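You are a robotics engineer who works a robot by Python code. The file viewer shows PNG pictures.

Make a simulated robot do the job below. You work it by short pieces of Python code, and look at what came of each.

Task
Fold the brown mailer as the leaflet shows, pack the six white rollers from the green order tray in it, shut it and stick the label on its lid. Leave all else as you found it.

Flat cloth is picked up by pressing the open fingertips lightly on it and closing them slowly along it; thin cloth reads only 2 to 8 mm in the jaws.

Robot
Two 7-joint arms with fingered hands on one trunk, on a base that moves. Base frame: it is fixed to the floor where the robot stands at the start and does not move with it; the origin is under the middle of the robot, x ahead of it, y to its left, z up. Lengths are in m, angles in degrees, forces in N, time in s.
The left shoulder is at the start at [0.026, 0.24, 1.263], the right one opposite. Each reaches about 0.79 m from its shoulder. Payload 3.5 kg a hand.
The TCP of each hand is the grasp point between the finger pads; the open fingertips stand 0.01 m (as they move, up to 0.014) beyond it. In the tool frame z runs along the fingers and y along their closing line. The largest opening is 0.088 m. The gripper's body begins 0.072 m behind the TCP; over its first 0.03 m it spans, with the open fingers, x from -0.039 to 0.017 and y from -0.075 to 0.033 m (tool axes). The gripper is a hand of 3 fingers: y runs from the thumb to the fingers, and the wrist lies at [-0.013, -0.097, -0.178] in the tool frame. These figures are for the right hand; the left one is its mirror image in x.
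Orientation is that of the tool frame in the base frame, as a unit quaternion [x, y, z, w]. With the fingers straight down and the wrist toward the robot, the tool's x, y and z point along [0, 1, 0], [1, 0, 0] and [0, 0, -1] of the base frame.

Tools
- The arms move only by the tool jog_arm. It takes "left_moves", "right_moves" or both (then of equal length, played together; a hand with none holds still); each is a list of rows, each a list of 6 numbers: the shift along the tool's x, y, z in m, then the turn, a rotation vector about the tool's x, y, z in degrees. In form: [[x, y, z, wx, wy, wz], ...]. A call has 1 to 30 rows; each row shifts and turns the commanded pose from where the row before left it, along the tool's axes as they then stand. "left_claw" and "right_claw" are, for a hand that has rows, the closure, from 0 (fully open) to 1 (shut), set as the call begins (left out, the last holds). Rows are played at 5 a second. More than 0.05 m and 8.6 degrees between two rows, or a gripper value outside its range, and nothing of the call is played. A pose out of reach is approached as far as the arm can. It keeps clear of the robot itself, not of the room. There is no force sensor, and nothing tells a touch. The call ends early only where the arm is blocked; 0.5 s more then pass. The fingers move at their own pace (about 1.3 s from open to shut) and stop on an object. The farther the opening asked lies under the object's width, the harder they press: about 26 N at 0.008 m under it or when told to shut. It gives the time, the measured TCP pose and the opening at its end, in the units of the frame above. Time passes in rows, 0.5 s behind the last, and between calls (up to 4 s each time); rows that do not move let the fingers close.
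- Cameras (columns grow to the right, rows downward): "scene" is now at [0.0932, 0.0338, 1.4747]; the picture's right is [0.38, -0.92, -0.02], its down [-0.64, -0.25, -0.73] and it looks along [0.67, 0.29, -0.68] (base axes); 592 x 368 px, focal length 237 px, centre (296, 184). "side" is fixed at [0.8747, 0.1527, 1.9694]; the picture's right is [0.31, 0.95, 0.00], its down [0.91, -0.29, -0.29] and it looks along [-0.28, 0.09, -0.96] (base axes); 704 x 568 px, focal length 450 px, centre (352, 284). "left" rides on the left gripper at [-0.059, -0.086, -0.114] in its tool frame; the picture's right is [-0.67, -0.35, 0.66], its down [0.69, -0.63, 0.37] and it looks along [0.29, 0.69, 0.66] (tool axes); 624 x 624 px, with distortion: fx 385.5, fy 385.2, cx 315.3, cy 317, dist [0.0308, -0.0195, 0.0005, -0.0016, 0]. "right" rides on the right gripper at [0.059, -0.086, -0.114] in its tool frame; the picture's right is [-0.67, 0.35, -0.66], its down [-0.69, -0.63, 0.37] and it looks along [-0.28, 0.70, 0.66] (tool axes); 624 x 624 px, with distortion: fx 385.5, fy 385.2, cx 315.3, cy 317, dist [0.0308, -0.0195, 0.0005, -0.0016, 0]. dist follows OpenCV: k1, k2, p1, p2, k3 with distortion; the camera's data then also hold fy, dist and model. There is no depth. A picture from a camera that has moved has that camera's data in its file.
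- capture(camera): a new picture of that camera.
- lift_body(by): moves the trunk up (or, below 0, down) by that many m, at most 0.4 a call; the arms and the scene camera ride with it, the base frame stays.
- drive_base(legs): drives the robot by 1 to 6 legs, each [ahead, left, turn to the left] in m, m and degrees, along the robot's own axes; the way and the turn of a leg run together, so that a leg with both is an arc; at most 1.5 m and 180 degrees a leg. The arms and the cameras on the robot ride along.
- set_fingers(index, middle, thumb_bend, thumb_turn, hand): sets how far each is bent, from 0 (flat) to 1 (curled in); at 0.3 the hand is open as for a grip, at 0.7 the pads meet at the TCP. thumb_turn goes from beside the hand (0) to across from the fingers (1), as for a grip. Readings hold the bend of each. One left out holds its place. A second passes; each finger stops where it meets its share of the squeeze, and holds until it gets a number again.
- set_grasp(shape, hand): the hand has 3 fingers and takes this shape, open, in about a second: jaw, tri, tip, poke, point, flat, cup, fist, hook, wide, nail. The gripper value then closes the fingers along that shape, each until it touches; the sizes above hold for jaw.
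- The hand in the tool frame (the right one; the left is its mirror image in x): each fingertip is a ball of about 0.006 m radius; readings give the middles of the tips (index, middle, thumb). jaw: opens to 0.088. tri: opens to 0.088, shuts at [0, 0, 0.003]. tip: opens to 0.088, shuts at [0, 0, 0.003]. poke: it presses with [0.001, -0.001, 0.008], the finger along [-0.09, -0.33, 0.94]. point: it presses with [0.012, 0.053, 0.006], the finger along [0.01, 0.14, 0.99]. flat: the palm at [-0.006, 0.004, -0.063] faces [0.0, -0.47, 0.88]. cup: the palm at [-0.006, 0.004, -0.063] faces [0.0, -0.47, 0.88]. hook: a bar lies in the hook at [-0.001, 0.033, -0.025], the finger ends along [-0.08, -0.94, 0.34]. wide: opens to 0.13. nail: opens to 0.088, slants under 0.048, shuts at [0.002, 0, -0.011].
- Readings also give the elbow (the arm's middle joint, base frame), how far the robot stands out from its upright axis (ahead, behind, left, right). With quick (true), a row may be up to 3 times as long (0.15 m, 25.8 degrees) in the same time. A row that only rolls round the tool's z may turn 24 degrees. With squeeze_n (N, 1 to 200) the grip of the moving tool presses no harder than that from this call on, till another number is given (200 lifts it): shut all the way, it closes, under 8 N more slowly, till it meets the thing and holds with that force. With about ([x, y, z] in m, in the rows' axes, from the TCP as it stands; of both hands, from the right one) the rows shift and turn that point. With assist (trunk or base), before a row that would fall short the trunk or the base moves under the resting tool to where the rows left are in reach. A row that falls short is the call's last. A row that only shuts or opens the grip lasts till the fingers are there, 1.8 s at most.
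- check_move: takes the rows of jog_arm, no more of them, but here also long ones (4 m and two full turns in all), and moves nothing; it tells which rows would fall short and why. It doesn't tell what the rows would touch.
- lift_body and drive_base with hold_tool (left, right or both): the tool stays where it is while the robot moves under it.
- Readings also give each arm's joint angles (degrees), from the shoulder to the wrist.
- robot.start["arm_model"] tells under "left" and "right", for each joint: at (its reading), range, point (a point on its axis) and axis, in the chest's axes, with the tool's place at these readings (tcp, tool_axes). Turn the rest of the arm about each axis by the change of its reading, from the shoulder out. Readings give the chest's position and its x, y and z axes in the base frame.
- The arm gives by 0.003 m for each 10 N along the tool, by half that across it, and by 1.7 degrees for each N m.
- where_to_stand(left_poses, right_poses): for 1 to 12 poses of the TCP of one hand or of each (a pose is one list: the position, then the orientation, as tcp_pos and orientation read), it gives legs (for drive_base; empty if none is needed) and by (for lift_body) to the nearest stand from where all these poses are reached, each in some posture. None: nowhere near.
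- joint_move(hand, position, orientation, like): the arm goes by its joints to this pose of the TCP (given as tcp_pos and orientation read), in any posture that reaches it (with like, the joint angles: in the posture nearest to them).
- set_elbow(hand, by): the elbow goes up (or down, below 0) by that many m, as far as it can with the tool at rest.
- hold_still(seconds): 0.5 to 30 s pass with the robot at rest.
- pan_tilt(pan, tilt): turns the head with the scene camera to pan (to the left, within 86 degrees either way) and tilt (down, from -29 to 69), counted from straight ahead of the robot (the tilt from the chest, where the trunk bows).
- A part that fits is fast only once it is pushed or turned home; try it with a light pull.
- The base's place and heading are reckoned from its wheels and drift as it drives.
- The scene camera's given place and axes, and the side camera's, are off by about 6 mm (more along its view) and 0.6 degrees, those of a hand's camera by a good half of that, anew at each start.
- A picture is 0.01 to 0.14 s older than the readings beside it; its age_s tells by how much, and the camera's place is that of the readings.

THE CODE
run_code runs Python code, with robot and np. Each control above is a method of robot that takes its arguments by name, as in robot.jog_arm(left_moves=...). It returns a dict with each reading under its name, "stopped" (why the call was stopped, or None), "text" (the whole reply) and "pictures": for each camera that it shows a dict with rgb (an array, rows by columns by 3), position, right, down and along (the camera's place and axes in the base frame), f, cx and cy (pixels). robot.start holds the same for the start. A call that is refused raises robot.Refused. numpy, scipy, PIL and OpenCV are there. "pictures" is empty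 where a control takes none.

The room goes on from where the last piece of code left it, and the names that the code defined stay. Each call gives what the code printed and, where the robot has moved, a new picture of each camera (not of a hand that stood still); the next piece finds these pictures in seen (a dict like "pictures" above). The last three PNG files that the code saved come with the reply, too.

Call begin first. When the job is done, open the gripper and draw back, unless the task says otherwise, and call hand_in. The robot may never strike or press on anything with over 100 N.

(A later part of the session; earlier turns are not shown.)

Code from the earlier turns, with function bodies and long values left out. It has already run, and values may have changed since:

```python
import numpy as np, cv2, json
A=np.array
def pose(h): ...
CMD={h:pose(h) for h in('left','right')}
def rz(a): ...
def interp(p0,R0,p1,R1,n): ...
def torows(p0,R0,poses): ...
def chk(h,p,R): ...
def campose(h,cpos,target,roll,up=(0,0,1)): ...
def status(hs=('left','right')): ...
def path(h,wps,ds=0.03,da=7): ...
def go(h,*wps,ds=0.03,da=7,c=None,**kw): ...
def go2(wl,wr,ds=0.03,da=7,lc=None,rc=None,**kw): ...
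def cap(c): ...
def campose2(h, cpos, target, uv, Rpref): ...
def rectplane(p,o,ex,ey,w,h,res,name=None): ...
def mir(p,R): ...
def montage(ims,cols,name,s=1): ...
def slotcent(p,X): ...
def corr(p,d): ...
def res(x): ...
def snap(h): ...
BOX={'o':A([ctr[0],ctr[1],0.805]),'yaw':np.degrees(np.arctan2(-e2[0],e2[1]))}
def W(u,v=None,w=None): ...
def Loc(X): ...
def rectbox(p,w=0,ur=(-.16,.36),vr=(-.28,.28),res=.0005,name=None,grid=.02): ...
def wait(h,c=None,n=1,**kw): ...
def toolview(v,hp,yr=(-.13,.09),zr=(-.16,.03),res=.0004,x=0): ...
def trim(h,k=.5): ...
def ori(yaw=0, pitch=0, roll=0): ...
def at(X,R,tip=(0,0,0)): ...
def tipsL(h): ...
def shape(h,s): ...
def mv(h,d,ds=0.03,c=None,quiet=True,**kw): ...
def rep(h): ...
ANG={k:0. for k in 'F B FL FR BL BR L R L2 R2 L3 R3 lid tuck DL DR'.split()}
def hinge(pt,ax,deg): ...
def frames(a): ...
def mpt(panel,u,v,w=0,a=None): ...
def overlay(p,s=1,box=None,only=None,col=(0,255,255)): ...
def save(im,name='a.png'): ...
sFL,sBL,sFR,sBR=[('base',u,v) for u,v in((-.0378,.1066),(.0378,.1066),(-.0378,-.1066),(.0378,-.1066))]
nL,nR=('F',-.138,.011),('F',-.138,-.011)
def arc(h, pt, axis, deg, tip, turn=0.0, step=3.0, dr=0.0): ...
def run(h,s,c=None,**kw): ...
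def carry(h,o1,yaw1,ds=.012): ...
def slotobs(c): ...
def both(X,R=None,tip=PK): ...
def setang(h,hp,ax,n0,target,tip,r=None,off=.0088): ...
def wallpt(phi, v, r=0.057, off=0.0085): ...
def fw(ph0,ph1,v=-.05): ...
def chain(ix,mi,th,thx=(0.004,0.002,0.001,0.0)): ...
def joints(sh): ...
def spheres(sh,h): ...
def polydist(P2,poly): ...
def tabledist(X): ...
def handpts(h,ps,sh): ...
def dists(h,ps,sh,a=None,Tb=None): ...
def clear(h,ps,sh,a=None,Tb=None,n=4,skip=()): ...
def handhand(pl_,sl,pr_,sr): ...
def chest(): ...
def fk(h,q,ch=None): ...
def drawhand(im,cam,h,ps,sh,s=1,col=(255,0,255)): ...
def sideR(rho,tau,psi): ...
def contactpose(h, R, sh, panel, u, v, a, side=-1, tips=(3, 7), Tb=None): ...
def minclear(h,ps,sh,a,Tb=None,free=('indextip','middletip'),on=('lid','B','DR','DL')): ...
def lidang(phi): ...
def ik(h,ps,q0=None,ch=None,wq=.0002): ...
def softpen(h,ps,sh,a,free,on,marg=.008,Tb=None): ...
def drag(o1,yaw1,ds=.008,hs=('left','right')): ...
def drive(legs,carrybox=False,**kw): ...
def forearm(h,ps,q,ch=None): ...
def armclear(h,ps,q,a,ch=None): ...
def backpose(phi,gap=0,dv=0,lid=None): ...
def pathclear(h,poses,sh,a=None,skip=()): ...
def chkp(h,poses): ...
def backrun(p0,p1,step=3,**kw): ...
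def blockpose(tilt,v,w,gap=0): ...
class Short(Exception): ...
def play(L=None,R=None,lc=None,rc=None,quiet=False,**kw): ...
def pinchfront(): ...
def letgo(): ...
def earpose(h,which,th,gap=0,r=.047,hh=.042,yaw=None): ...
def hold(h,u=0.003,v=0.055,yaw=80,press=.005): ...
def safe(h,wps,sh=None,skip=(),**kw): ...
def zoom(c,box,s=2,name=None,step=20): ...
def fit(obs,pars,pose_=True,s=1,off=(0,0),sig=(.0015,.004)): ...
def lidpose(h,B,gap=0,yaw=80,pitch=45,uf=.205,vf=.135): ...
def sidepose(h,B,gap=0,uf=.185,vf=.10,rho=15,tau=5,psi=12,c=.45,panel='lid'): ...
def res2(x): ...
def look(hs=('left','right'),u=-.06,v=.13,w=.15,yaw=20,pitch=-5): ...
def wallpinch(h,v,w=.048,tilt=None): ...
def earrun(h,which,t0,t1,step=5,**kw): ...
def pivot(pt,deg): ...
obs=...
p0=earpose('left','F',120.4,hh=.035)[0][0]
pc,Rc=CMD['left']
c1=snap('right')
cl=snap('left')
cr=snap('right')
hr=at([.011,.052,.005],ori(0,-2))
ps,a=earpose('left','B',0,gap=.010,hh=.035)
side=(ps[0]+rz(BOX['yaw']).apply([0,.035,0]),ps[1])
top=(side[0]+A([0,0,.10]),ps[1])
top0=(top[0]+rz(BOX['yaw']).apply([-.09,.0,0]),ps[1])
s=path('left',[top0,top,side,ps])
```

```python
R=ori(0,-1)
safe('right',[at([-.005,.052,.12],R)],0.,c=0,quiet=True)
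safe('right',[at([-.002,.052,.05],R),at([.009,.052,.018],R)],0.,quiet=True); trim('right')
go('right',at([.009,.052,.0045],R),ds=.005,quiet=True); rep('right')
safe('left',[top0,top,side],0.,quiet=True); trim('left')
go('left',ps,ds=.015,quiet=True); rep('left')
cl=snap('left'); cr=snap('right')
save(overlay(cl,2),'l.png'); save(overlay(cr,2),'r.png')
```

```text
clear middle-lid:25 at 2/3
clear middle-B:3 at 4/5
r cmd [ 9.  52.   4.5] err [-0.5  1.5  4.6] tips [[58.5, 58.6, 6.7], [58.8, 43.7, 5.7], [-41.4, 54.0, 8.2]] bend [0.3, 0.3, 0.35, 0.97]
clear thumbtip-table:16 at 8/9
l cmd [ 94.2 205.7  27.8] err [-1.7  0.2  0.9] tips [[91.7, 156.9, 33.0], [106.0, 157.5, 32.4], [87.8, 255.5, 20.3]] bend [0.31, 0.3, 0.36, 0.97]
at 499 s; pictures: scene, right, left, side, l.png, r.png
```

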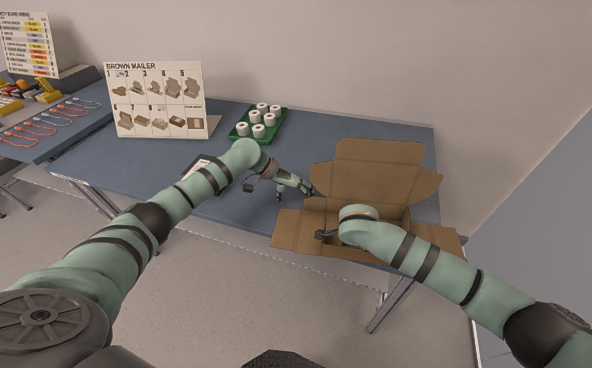

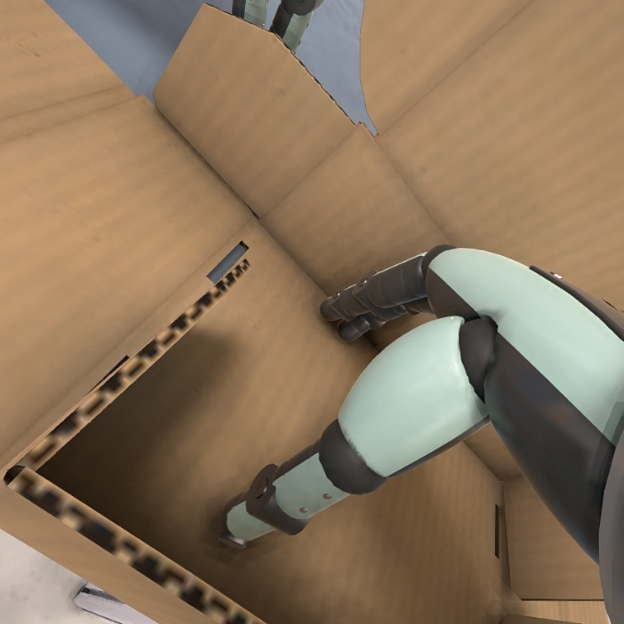

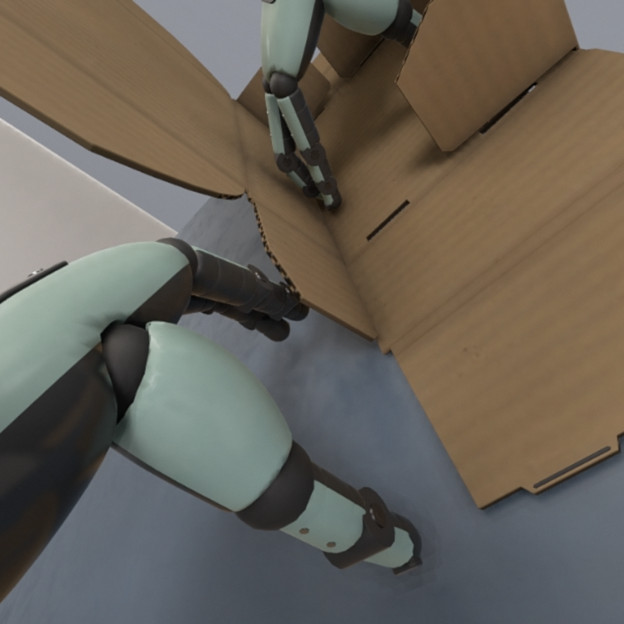

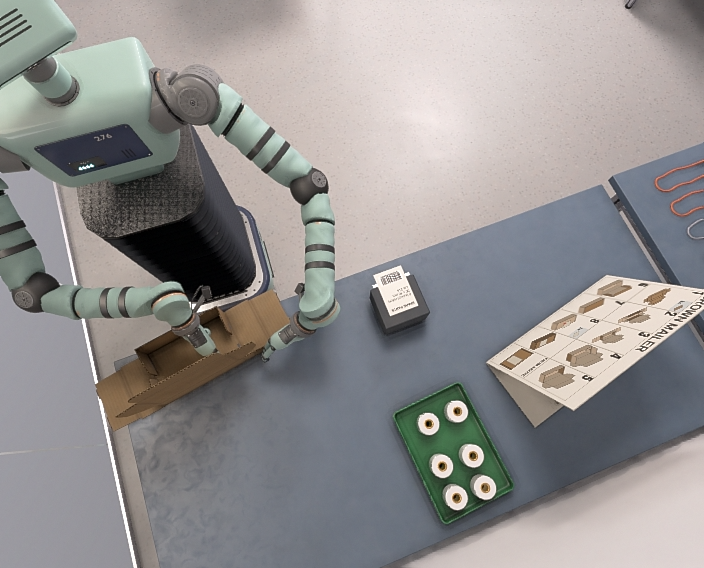

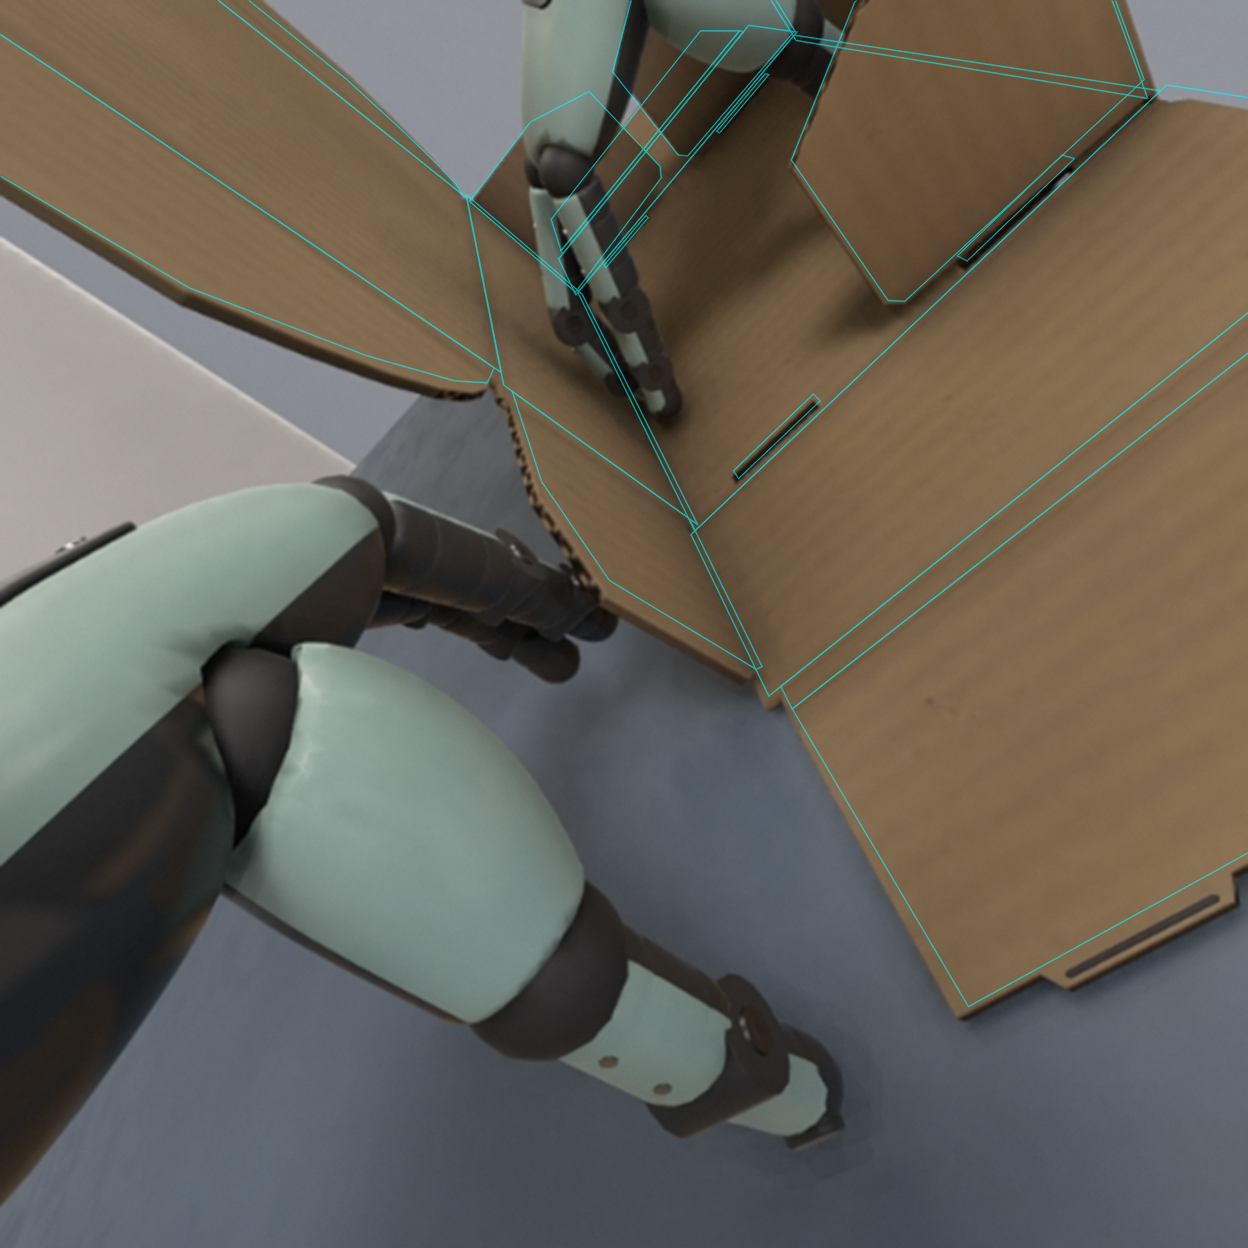

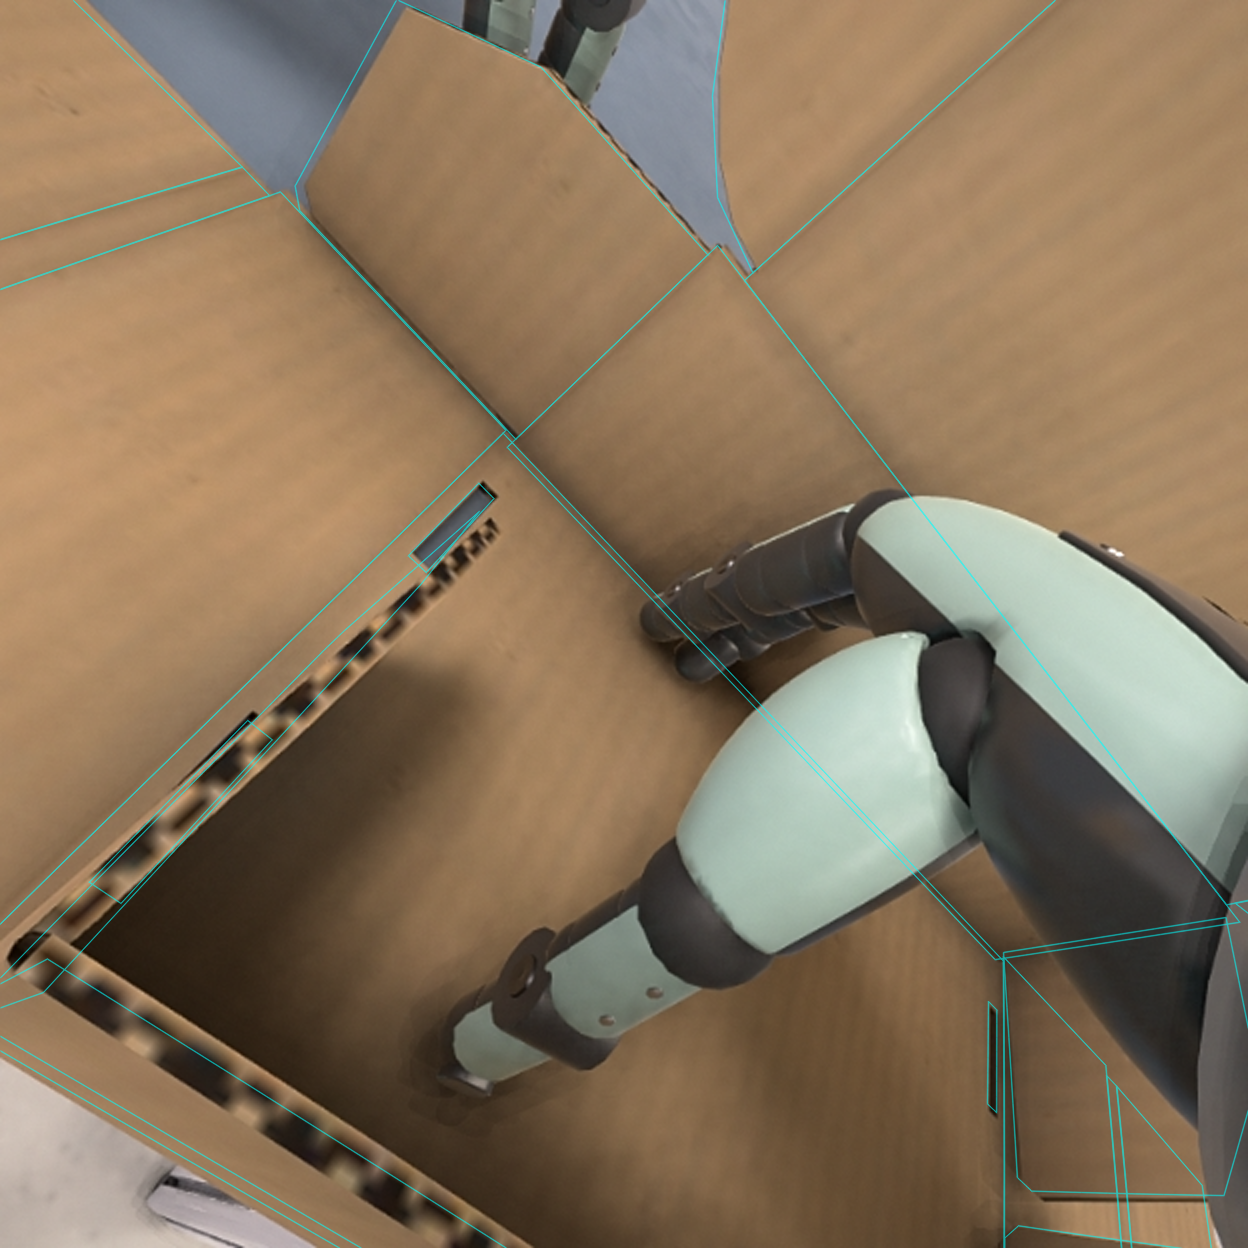

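```python
go('right',at([.009,.052,.0035],ori(0,.8)),quiet=True); rep('right')
earrun('left','B',0,60,hh=.035); ANG['BL']=60
rep('left')
cl=snap('left'); cr=snap('right')
save(overlay(cr,2),'r.png')
```

```text
r cmd [ 9.  52.   3.5] err [-0.5 -0.1  5.7] tips [[58.6, 56.9, 8.3], [58.4, 42.6, 7.8], [-41.3, 52.6, 6.8]] bend [0.3, 0.3, 0.35, 0.97]
l cmd [ 25.3 190.9  31.3] err [-0.4  1.3 -0.7] tips [[26.3, 153.7, 32.2], [44.2, 145.9, 34.5], [14.0, 240.8, 22.1]] bend [0.4, 0.3, 0.36, 0.97]
at 506 s; pictures: scene, left, side, r.png
```

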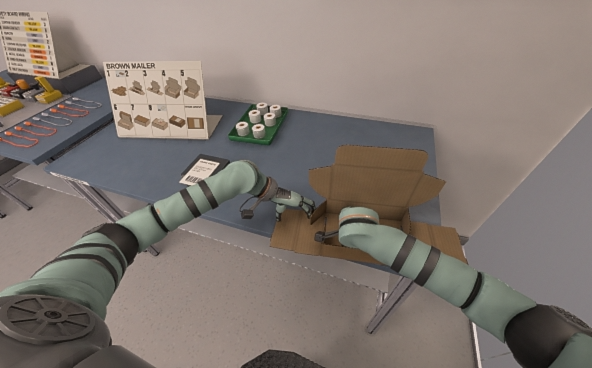

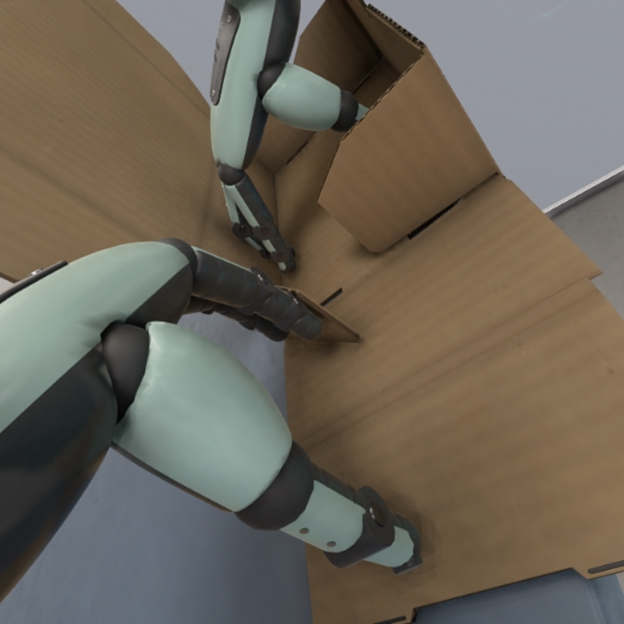

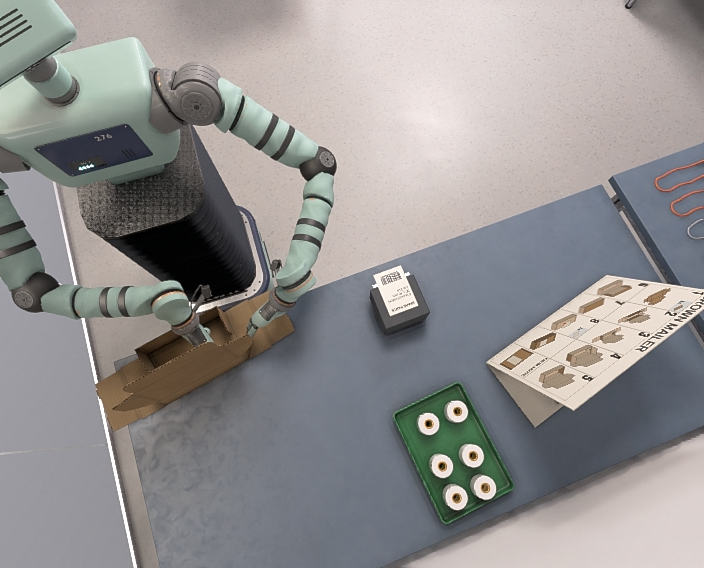

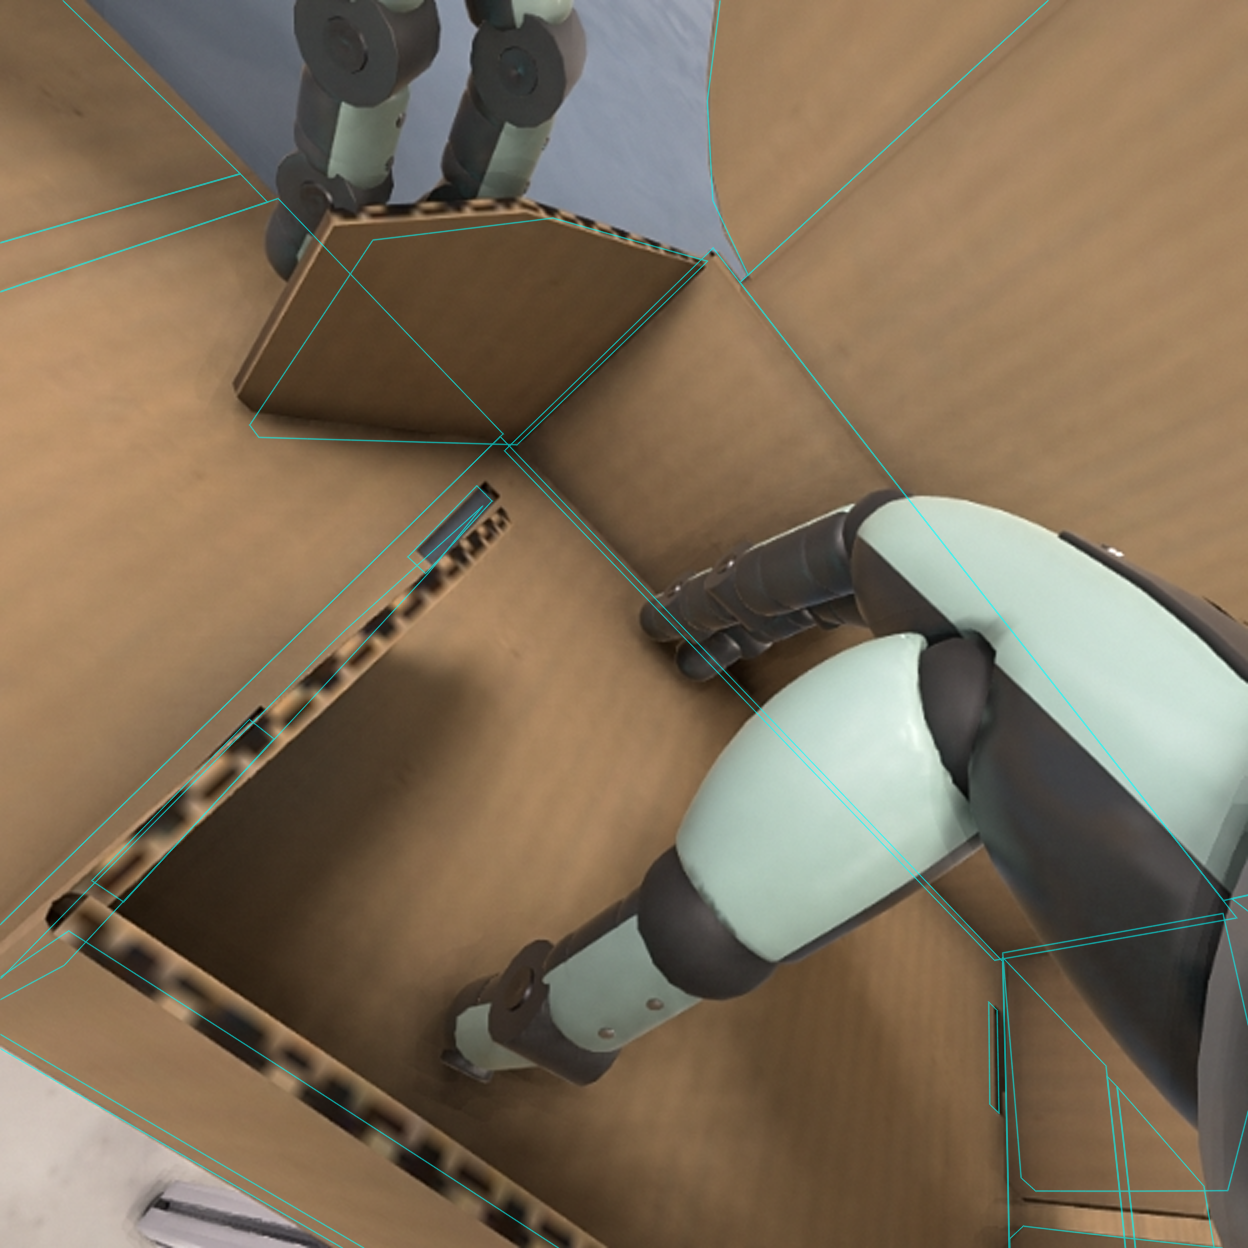

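```python
earrun('left','B',60,125,hh=.035); ANG['BL']=120
rep('left')
cl=snap('left'); cr=snap('right')
save(overlay(cr,2),'r.png')
```

```text
l cmd [ 11.2 138.3  31.8] err [ 0.4  1.3 -1.6] tips [[21.1, 91.9, 34.9], [35.3, 95.3, 34.1], [-3.8, 186.9, 21.6]] bend [0.32, 0.3, 0.36, 0.97]
at 512 s; pictures: scene, left, side, r.png
```

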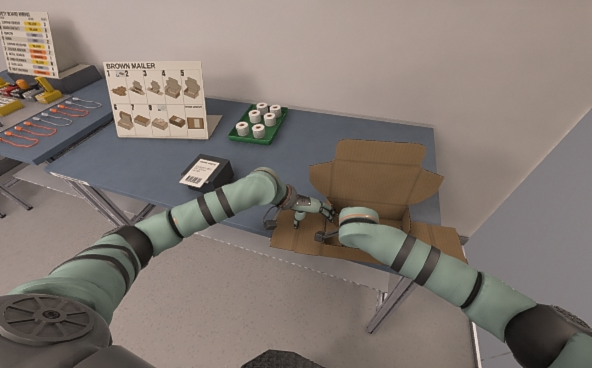

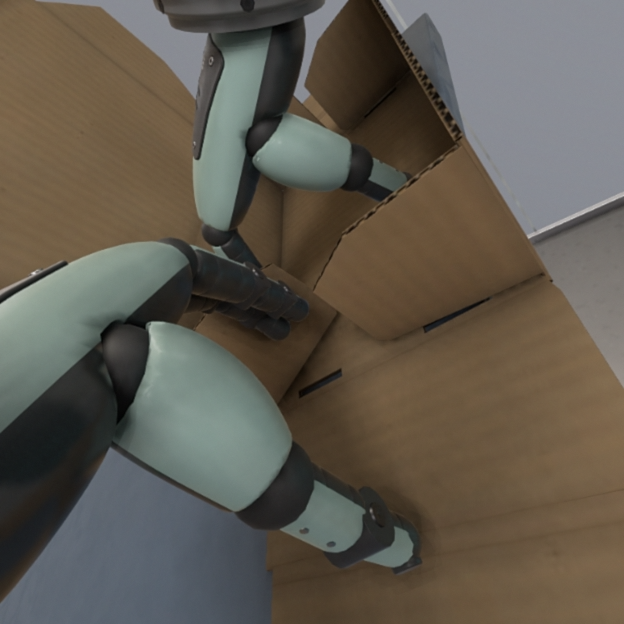

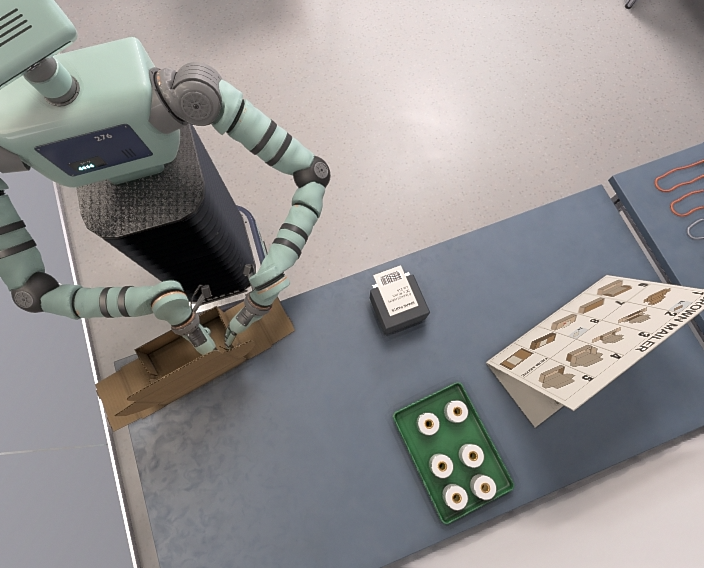

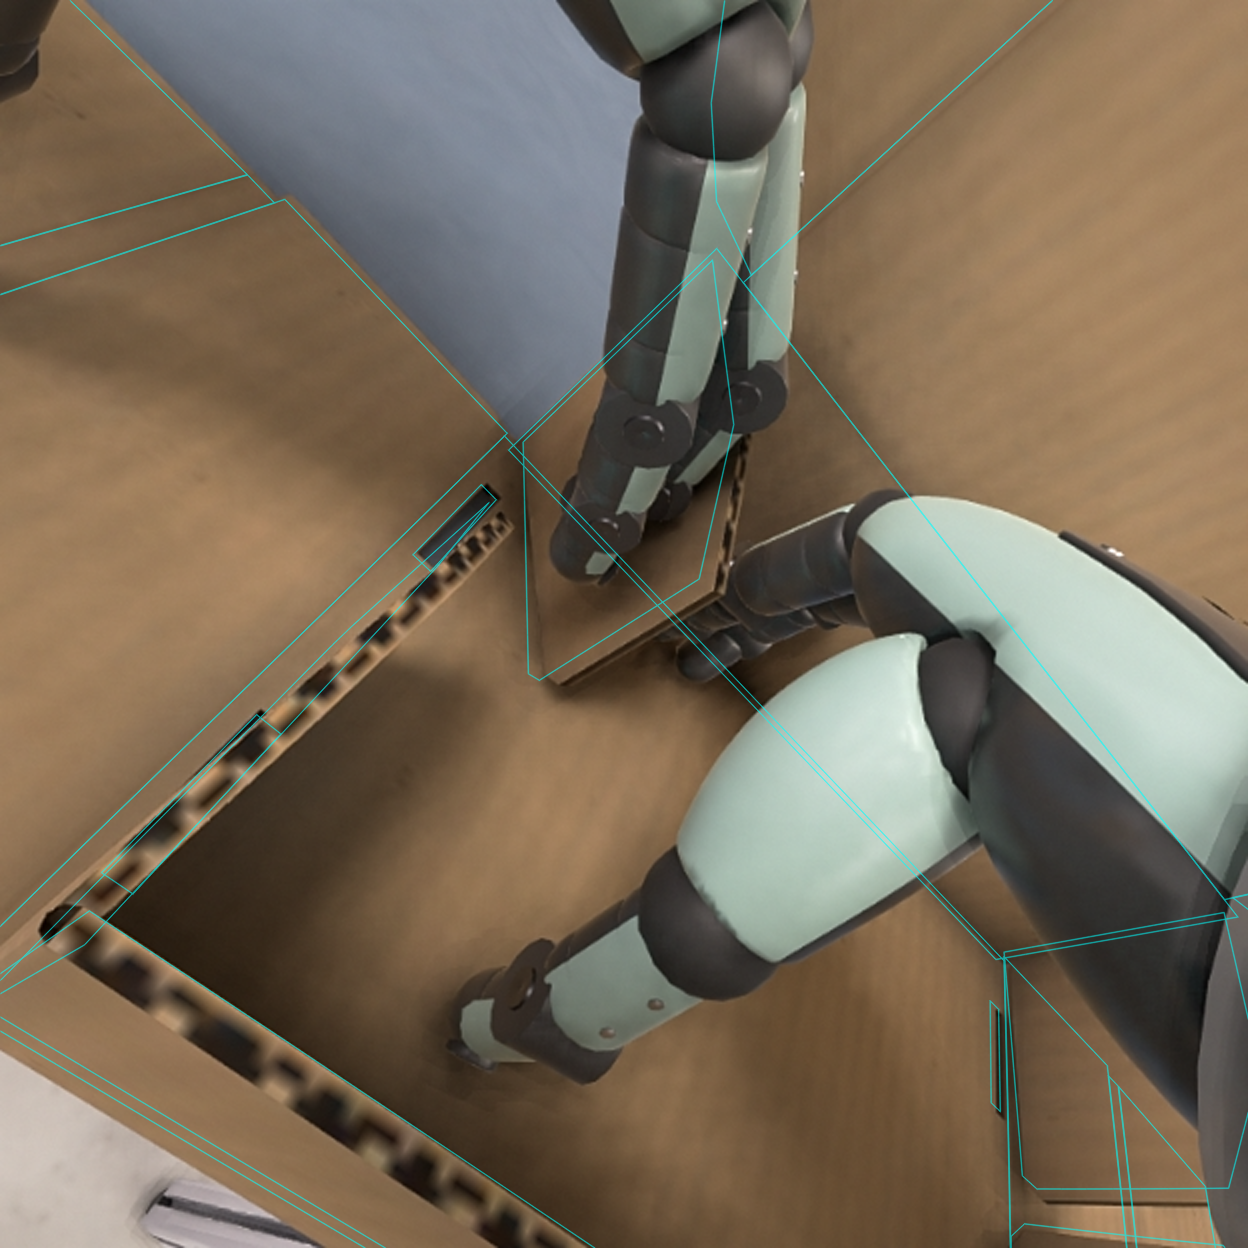

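```python
earrun('left','B',125,129,hh=.035); wait('left',n=2)
earrun('left','B',129,72,step=7,hh=.035); ANG['BL']=90
cl=snap('left'); cr=snap('right')
save(overlay(cr,2),'r.png')
```

```text
at 519 s; pictures: scene, left, side, r.png
```

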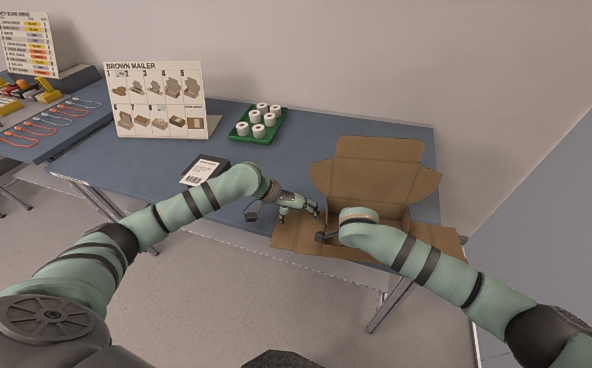

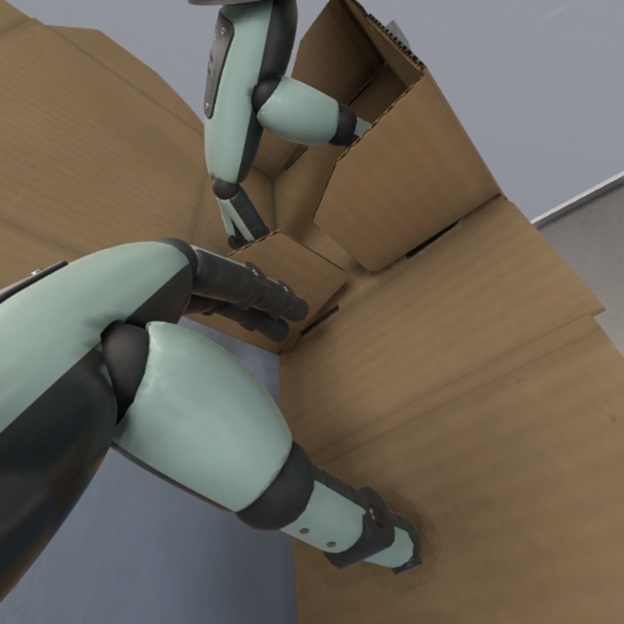

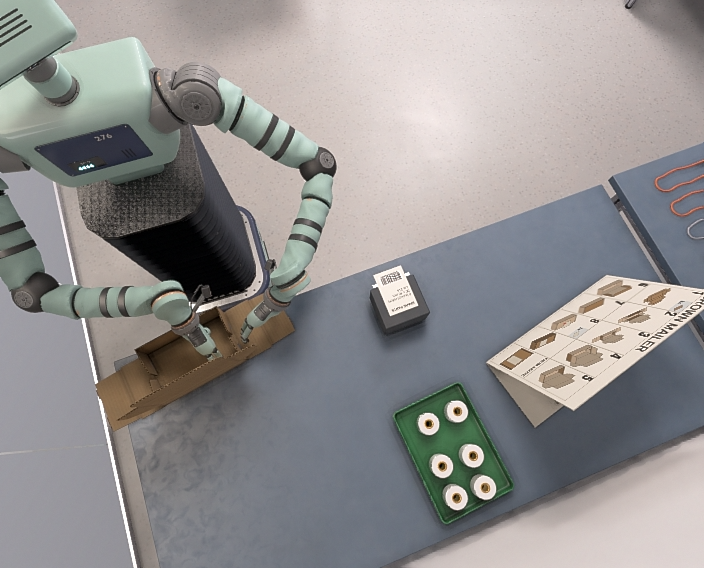

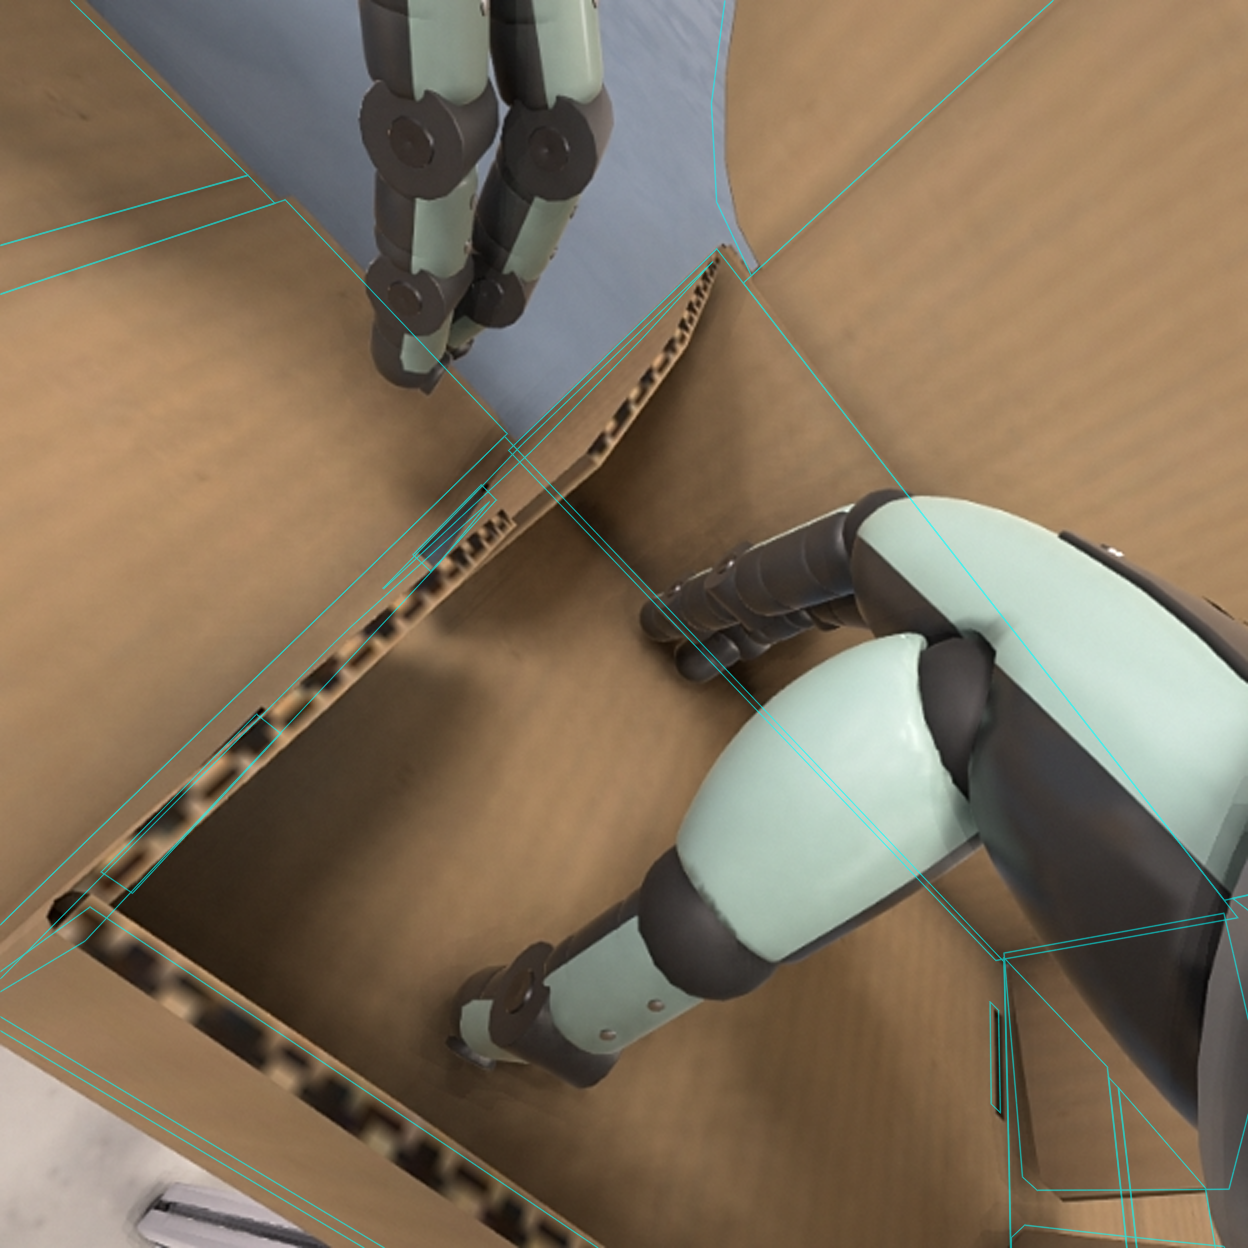

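```python
ANG['BL']=97
mv('left',[-.015,.025,0]); mv('left',[-.03,.0,.12]); trim('left')
mv('right',[-.006,0,.015]); mv('right',[-.015,0,.11]); trim('right')
cl,cr=look()
save(overlay(cl,2),'l.png'); save(overlay(cr,2),'r.png')
```

```text
at 532 s; pictures: scene, right, left, side, l.png, r.png
```

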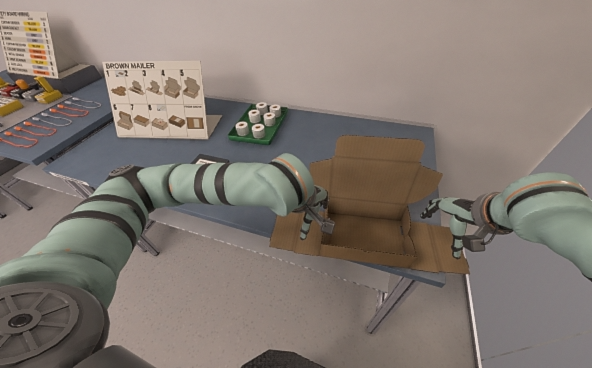

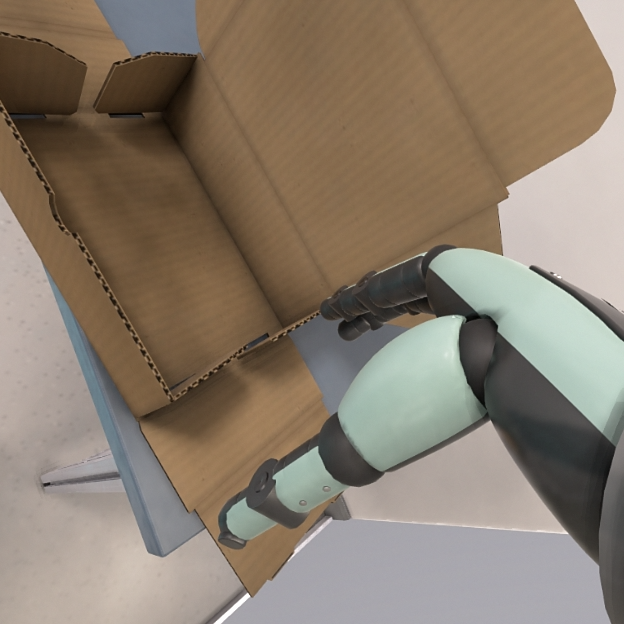

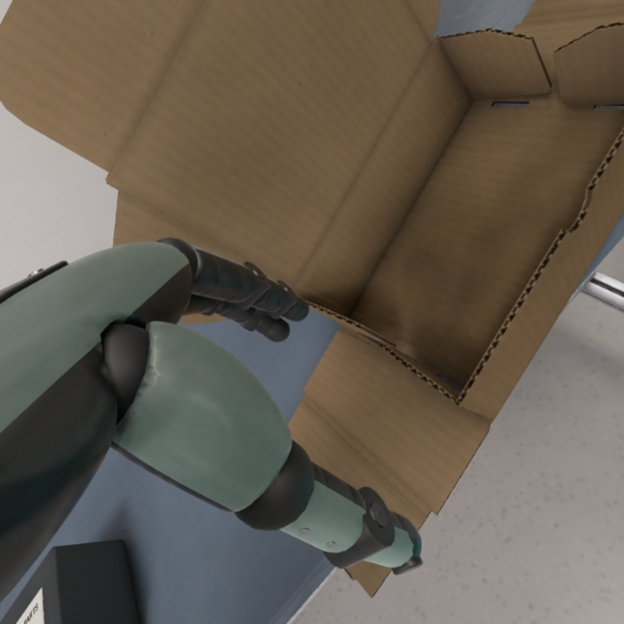

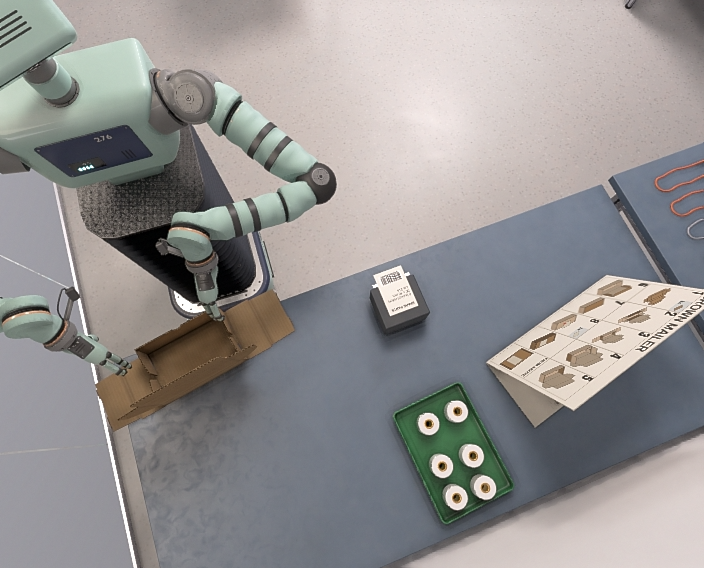

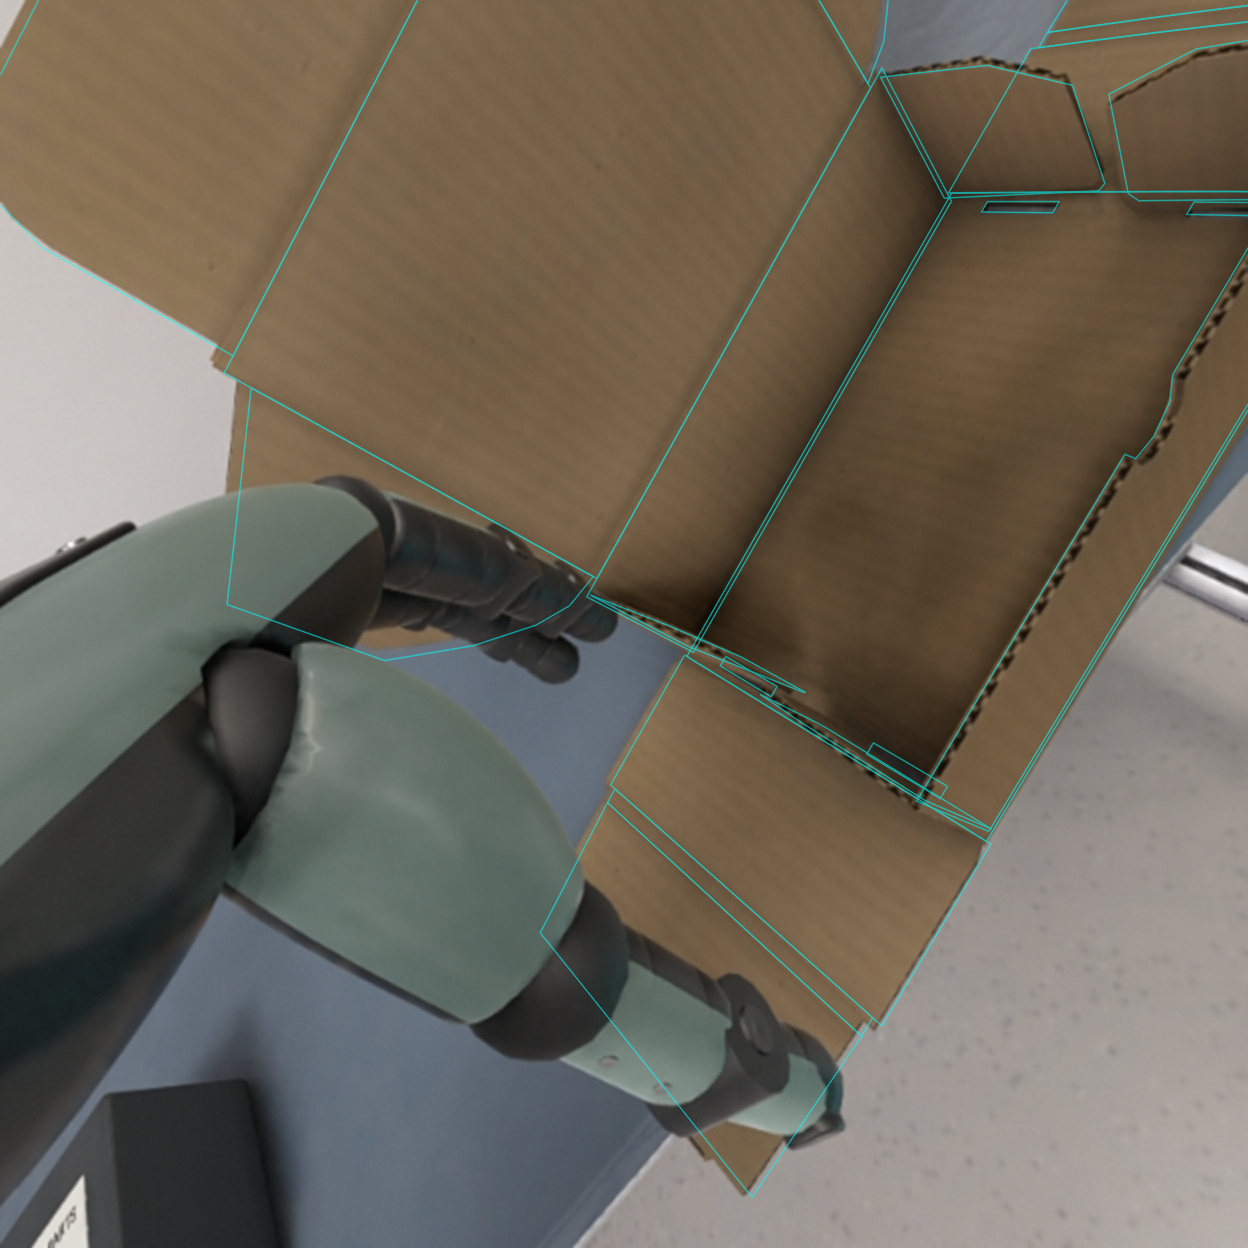

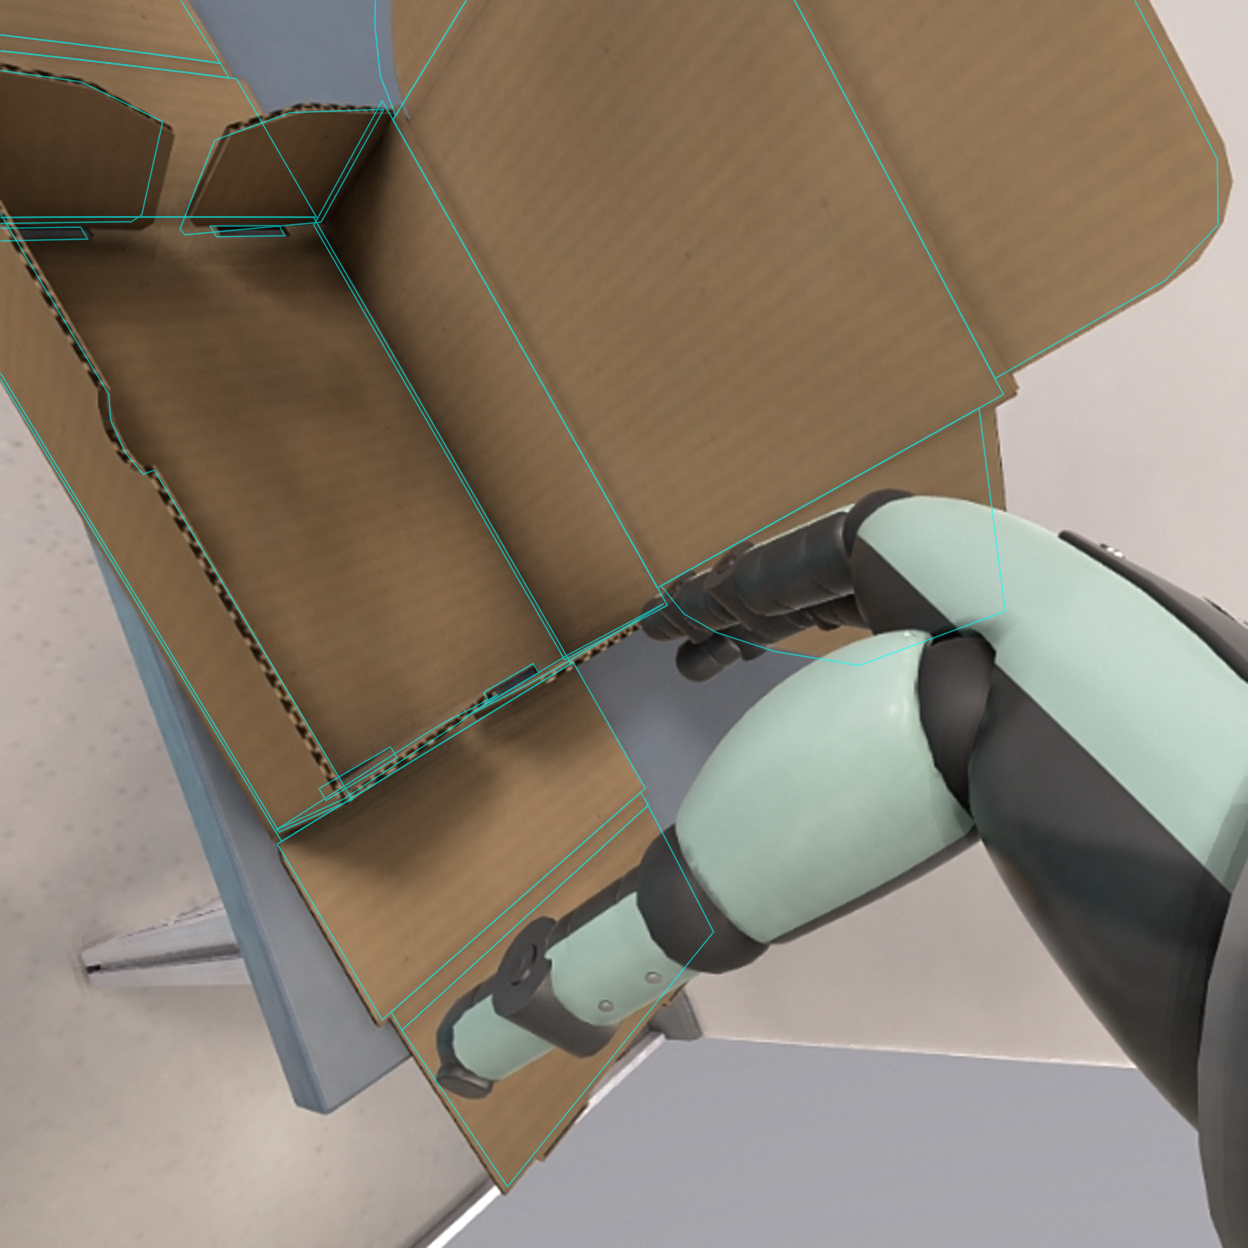

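```python
obs=[(cl,sBR,(1021,207)),(cl,('BR',.121,-.177),(1068,78)),(cl,('FR',-.121,-.177),(1113,102)),(cl,nL,(1127,458)),(cl,('L',-.0725,.18),(878,1028)),(cl,('L3',-.0655,.252),(748,1194)),(cl,('lid',.277,.102),(213,365)),(cl,('F',-.138,.11),(916,800)),
(cr,('FL',-.121,.177),(172,135)),(cr,('BL',.121,.177),(228,132)),(cr,sBL,(252,231)),(cr,nR,(153,469)),(cr,('F',-.138,-.11),(346,797)),(cr,('R',-.0725,-.18),(381,1023)),(cr,('R3',-.0655,-.252),(506,1192)),(cr,('lid',.277,-.102),(1016,390)),(cr,('B',.139,.11),(395,108))]
fit(obs,['F','B','lid','FL','FR','BL','BR'],s=2)
save(overlay(cr,3,box=(0,0,260,200)),'r.png'); save(overlay(cl,3,box=(400,0,624,200)),'l.png')
```

```text
box [ 0.5919 -0.1848  0.8025] 12.38 {'F': '88.6±0.4', 'B': '83.9±0.4', 'lid': '-7.2±7.6', 'FL': '94.3±0.9', 'FR': '94.2±0.9', 'BL': '96.1±0.8', 'BR': '89.9±0.8'} res [ 0.8 -0.1 -0.8 -0.5 -1.2 -0.6  0.1 -0.1  0.1 -1.  -0.3  0.7  1.4 -0.7 -0.3  2.   0.4 -0.2 -0.2  0.1  0.4  1.   0.2 -0.2  1.3  1.4 -0.9 -0.5 -0.9 -0.2 -0.2
 -0.1 -0.8 -1.5]
  cam [-0.5 -0.1  0.3] [ 0.02  0.05 -0.02]
  cam [-0.4  0.5 -0.2] [ 0.12 -0.12  0.08]
at 532 s; pictures: r.png, l.png
```

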